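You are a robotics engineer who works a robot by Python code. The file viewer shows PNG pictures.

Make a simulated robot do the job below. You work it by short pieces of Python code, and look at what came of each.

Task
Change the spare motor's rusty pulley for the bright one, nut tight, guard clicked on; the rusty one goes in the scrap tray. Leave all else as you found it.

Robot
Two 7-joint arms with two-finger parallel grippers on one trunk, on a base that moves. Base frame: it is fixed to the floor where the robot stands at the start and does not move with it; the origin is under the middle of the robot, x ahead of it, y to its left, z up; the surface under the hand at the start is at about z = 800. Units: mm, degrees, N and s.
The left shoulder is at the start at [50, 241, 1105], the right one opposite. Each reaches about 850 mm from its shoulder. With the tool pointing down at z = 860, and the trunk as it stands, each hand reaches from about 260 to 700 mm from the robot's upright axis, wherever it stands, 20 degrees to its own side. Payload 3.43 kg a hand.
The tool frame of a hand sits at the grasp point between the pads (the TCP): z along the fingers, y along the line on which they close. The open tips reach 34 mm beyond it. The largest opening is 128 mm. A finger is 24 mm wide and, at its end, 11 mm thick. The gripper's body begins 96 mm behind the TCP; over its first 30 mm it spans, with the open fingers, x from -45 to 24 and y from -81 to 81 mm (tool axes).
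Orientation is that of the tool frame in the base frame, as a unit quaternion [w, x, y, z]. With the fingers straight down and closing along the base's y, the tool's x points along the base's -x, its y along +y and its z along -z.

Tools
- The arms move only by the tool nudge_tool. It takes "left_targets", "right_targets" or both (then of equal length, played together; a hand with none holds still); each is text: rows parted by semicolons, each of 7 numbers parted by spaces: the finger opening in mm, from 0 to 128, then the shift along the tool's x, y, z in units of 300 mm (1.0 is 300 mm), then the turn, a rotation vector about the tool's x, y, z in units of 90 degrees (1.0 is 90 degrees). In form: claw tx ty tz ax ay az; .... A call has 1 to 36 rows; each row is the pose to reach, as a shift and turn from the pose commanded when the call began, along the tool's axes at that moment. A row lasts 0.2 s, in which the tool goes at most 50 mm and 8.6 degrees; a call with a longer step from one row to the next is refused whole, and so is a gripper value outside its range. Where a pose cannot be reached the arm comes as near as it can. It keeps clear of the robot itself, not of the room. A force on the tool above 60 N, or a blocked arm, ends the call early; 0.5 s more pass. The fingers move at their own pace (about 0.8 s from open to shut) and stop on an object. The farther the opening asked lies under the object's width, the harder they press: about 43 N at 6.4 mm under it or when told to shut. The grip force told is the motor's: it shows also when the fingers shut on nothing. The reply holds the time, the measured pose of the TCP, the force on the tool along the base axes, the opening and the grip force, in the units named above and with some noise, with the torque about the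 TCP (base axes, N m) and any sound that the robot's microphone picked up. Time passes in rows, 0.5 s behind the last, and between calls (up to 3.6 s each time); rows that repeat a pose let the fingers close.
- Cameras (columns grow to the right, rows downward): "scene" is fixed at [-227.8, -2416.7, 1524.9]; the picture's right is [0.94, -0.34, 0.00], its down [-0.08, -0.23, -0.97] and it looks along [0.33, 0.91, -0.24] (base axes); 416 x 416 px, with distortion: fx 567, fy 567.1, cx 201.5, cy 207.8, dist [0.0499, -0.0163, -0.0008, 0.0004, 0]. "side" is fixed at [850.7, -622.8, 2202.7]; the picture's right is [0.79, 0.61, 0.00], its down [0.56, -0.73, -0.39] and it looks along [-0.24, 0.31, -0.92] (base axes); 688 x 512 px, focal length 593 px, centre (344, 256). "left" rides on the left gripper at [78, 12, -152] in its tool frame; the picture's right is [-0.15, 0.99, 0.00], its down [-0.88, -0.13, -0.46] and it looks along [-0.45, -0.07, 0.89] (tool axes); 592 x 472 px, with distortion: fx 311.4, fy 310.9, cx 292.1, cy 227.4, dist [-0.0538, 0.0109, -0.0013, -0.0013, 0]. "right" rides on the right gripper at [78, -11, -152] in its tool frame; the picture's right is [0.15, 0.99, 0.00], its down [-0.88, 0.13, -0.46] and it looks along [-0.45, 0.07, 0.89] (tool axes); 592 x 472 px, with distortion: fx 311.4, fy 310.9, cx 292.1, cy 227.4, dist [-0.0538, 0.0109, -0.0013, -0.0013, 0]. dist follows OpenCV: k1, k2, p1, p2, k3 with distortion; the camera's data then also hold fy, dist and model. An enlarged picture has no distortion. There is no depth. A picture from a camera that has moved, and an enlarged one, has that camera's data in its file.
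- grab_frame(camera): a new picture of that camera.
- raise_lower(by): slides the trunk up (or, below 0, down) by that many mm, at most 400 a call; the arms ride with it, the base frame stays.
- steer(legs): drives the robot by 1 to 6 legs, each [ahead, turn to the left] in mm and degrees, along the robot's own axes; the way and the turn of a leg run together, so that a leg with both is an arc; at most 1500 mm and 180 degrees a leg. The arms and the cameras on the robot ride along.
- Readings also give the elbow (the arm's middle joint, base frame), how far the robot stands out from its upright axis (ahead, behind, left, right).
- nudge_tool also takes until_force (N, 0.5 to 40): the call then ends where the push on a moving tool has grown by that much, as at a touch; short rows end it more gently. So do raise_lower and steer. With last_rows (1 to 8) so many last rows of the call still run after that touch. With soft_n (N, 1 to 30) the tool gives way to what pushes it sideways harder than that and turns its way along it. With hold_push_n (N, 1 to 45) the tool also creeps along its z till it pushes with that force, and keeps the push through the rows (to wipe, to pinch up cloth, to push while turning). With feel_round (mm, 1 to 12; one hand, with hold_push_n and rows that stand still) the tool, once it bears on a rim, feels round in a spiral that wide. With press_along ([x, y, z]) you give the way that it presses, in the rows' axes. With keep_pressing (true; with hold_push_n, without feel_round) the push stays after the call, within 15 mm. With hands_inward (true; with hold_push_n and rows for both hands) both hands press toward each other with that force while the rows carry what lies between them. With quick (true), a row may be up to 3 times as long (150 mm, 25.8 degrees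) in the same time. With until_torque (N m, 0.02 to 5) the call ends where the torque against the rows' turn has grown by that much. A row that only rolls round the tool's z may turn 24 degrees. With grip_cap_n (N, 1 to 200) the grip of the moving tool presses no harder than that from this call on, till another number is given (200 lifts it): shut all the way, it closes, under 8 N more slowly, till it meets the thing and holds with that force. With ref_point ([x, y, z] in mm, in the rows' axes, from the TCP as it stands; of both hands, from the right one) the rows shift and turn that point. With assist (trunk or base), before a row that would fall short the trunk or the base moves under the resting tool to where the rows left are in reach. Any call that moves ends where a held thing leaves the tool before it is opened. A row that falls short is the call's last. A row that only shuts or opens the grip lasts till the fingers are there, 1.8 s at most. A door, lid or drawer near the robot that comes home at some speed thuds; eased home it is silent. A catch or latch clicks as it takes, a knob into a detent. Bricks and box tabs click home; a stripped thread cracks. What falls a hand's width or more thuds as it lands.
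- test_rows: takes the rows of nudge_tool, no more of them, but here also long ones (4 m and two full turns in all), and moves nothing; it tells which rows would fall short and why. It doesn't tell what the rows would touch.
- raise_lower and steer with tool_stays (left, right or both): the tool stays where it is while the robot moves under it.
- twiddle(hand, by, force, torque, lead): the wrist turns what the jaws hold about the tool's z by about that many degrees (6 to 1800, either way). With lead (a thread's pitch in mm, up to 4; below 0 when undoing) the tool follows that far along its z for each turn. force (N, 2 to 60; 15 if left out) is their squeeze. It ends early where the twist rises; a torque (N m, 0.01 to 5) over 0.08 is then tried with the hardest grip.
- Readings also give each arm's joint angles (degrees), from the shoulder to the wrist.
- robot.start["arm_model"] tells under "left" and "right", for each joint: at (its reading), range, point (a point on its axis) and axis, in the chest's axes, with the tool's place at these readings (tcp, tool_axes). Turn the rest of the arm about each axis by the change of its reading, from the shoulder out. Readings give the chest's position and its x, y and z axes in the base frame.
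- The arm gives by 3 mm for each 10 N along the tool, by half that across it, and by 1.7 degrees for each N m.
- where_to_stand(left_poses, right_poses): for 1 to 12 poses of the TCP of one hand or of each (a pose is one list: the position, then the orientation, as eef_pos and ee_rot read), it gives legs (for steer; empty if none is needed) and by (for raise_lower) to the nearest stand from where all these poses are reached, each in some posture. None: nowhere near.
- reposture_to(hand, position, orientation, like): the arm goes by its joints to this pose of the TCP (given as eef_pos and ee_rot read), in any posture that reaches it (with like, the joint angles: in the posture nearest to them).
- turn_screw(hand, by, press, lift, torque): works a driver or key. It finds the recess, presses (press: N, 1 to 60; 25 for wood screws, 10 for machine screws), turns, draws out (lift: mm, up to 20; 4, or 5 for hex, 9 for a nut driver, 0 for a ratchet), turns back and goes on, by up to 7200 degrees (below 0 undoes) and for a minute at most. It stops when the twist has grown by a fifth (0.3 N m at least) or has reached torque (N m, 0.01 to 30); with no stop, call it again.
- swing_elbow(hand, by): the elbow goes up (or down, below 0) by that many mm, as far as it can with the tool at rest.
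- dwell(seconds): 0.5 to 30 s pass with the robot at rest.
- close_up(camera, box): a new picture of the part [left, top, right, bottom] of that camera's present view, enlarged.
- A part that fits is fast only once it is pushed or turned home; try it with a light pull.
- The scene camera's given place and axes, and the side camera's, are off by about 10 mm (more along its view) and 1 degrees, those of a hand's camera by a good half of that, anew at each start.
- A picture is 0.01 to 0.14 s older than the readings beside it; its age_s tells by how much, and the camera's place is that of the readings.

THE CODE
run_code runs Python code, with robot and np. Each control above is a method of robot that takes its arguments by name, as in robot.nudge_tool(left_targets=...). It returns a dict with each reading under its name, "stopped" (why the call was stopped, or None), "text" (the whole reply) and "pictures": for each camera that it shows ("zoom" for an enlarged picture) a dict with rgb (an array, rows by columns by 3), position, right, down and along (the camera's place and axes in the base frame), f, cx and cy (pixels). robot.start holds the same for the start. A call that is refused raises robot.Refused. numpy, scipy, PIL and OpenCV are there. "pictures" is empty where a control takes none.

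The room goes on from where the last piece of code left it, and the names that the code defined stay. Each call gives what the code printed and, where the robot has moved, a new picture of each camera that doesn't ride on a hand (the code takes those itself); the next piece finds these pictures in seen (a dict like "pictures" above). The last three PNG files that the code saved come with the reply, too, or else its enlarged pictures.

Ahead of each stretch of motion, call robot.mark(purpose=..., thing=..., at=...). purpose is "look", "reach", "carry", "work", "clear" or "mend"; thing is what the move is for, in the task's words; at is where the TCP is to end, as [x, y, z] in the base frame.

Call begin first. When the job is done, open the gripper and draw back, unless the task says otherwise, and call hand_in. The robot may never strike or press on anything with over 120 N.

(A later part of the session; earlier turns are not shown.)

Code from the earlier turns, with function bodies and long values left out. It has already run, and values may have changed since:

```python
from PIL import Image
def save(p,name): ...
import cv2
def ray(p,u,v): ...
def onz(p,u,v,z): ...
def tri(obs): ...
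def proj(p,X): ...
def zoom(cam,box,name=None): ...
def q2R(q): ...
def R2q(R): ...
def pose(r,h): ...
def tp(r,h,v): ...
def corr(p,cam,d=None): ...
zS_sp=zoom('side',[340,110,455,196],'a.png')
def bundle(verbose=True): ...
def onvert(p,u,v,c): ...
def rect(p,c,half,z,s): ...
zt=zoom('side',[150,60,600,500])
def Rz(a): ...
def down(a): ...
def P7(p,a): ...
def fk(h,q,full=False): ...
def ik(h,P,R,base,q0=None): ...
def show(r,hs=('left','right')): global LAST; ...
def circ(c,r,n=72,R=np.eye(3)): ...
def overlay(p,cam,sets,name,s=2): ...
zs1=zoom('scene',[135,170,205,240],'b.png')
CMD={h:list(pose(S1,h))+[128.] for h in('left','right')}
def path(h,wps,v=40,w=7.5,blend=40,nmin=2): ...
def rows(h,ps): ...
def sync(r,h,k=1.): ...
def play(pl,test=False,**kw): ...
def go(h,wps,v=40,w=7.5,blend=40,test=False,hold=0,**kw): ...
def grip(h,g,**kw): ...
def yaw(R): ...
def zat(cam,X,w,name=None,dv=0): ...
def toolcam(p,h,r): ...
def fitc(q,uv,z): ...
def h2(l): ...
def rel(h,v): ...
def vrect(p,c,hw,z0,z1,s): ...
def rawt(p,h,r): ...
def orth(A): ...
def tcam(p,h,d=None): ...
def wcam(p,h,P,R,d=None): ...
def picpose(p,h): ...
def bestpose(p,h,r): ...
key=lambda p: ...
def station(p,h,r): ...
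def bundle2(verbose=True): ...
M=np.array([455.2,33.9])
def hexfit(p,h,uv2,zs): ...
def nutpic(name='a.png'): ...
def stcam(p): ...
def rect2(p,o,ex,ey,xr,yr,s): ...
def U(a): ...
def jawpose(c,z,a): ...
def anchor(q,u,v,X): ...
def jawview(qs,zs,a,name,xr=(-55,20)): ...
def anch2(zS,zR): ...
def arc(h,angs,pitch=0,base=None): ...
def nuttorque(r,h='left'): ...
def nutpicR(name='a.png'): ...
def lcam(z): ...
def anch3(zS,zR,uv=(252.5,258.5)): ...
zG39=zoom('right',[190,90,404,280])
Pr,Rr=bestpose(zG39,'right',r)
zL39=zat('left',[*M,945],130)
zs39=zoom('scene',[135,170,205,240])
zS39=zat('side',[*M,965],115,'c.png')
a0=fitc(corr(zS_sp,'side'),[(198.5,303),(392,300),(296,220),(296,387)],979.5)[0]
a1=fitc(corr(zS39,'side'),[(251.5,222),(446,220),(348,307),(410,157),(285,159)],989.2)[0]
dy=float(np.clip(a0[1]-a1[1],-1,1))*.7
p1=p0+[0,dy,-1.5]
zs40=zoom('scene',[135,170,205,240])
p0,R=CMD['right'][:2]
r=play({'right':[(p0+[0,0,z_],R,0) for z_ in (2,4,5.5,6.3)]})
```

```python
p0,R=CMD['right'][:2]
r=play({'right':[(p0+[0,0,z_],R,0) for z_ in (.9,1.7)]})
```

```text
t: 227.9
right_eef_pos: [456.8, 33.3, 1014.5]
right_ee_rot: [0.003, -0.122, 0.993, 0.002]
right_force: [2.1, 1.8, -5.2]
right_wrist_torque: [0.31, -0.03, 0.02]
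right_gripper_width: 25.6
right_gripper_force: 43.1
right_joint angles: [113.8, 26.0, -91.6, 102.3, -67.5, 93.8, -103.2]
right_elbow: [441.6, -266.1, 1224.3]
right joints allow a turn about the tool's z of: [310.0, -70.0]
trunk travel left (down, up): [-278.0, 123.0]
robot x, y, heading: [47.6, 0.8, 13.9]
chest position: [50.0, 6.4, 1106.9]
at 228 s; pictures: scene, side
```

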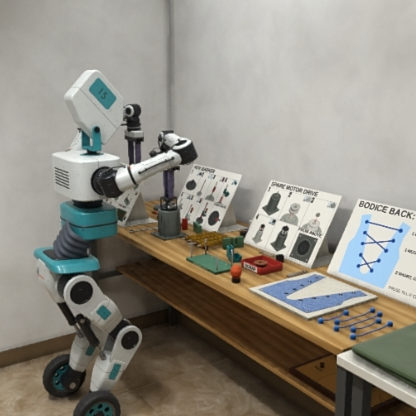

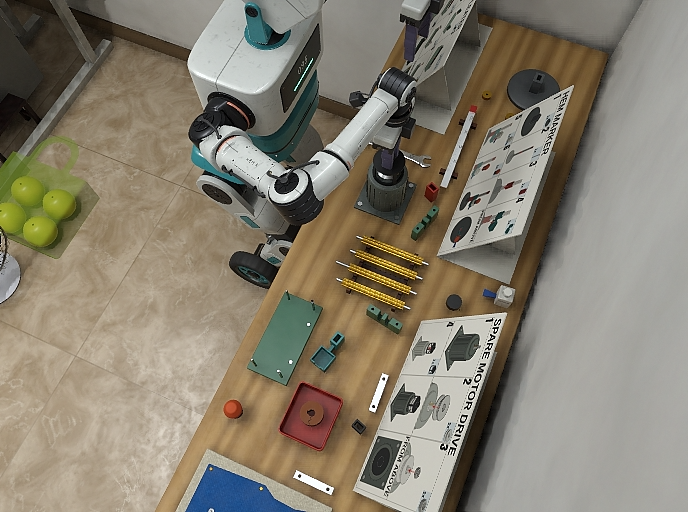

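```python
p0,R=CMD['right'][:2]
robot.mark(purpose='clear',thing='guard',at=[435,-140,1070])
r=play({'right':[(p0-[0,0,1],R,60)]})
r=go('right',[(p0+[0,0,55],None,70),([435,-140,1070],None,90)],v=32,blend=20)
zsE=zoom('scene',[135,170,205,240])
Image.fromarray(np.hstack([vrect(corr(z_,'scene'),M,52,905,1005,6) for z_ in (zs1,zsE)])).save('a.png')
ztE=zoom('side',[150,60,600,500])
Image.fromarray(np.hstack([zt['rgb'],ztE['rgb']])).save('b.png')
d=np.abs(cv2.GaussianBlur(zt['rgb'],(3,3),0).astype(int)-cv2.GaussianBlur(ztE['rgb'],(3,3),0)).clip(0,85)*3
Image.fromarray(np.hstack([d.astype('uint8'),zoom('side',[220,280,450,455])['rgb']])).save('c.png')
```

```text
t: 228.7
right_eef_pos: [455.2, 33.1, 1015.6]
right_ee_rot: [-0.001, -0.122, 0.993, -0.001]
right_force: [-0.7, -0.4, 0.5]
right_wrist_torque: [0.0, -0.01, -0.02]
right_gripper_width: 59.5
right_gripper_force: 0.1
right_joint angles: [113.8, 25.8, -91.6, 101.9, -67.2, 94.3, -103.3]
right_elbow: [442.2, -265.3, 1225.1]
right joints allow a turn about the tool's z of: [310.0, -70.0]
trunk travel left (down, up): [-278.0, 123.0]
robot x, y, heading: [47.6, 0.7, 13.9]
chest position: [49.5, 6.2, 1107.1]
t: 231.0
right_eef_pos: [434.0, -139.7, 1069.9]
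right_ee_rot: [0.002, -0.122, 0.993, -0.002]
right_force: [-0.9, -0.4, -0.4]
right_wrist_torque: [0.0, 0.02, 0.0]
right_gripper_width: 88.3
right_gripper_force: 0.0
right_joint angles: [121.3, 56.3, -86.0, 117.9, -59.7, 107.6, -113.0]
right_elbow: [372.6, -415.6, 1208.1]
right joints allow a turn about the tool's z of: [300.0, -60.0]
trunk travel left (down, up): [-278.0, 123.0]
robot x, y, heading: [47.7, 0.8, 13.9]
chest position: [49.7, 6.2, 1106.8]
at 231 s; pictures: scene, side, a.png, b.png, c.png
```

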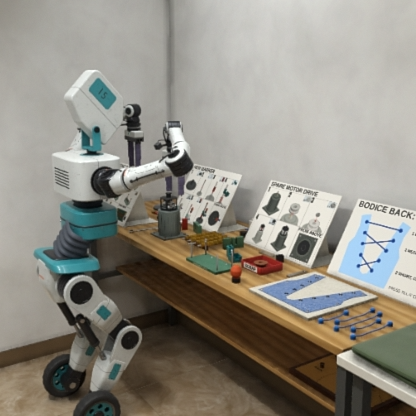

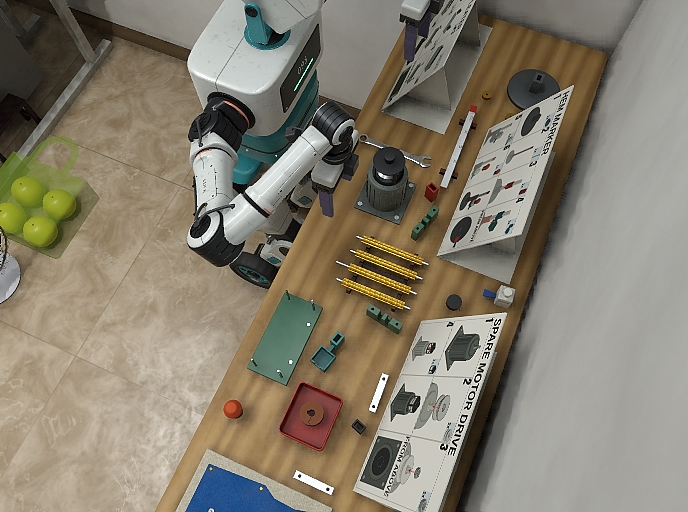

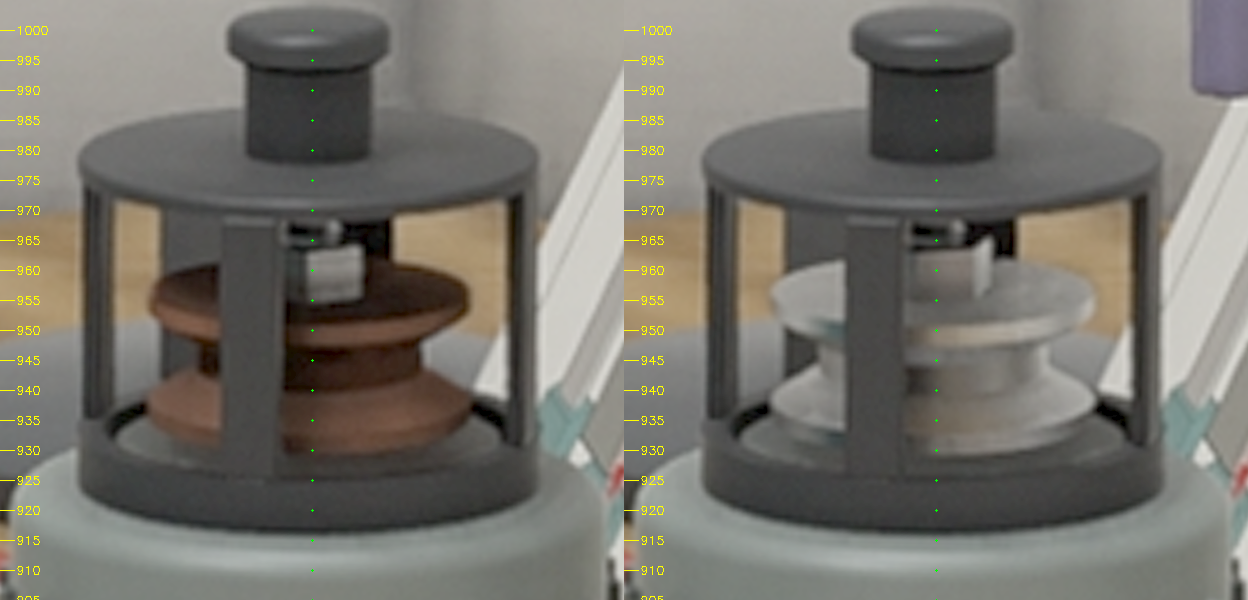

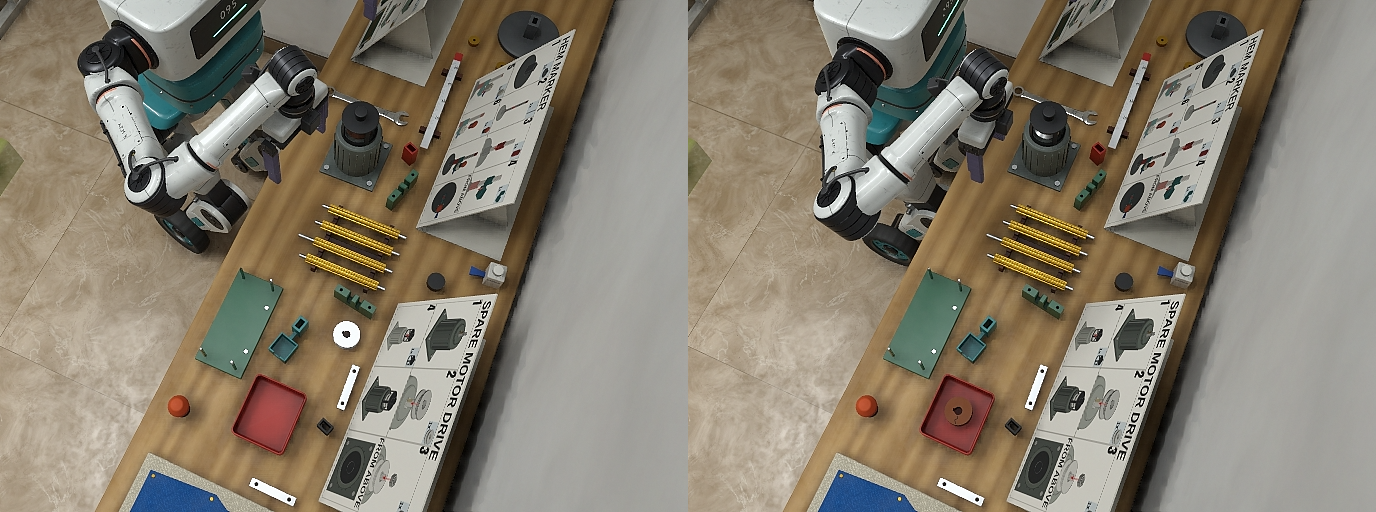

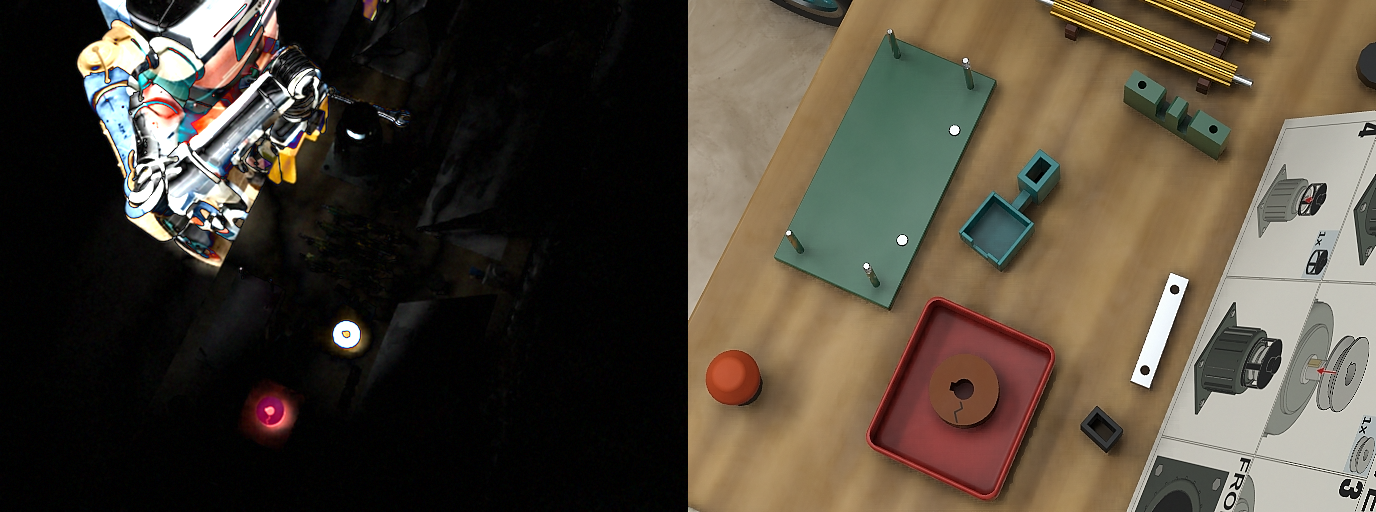

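Request:
hand_in()

```text
Handed in.
```

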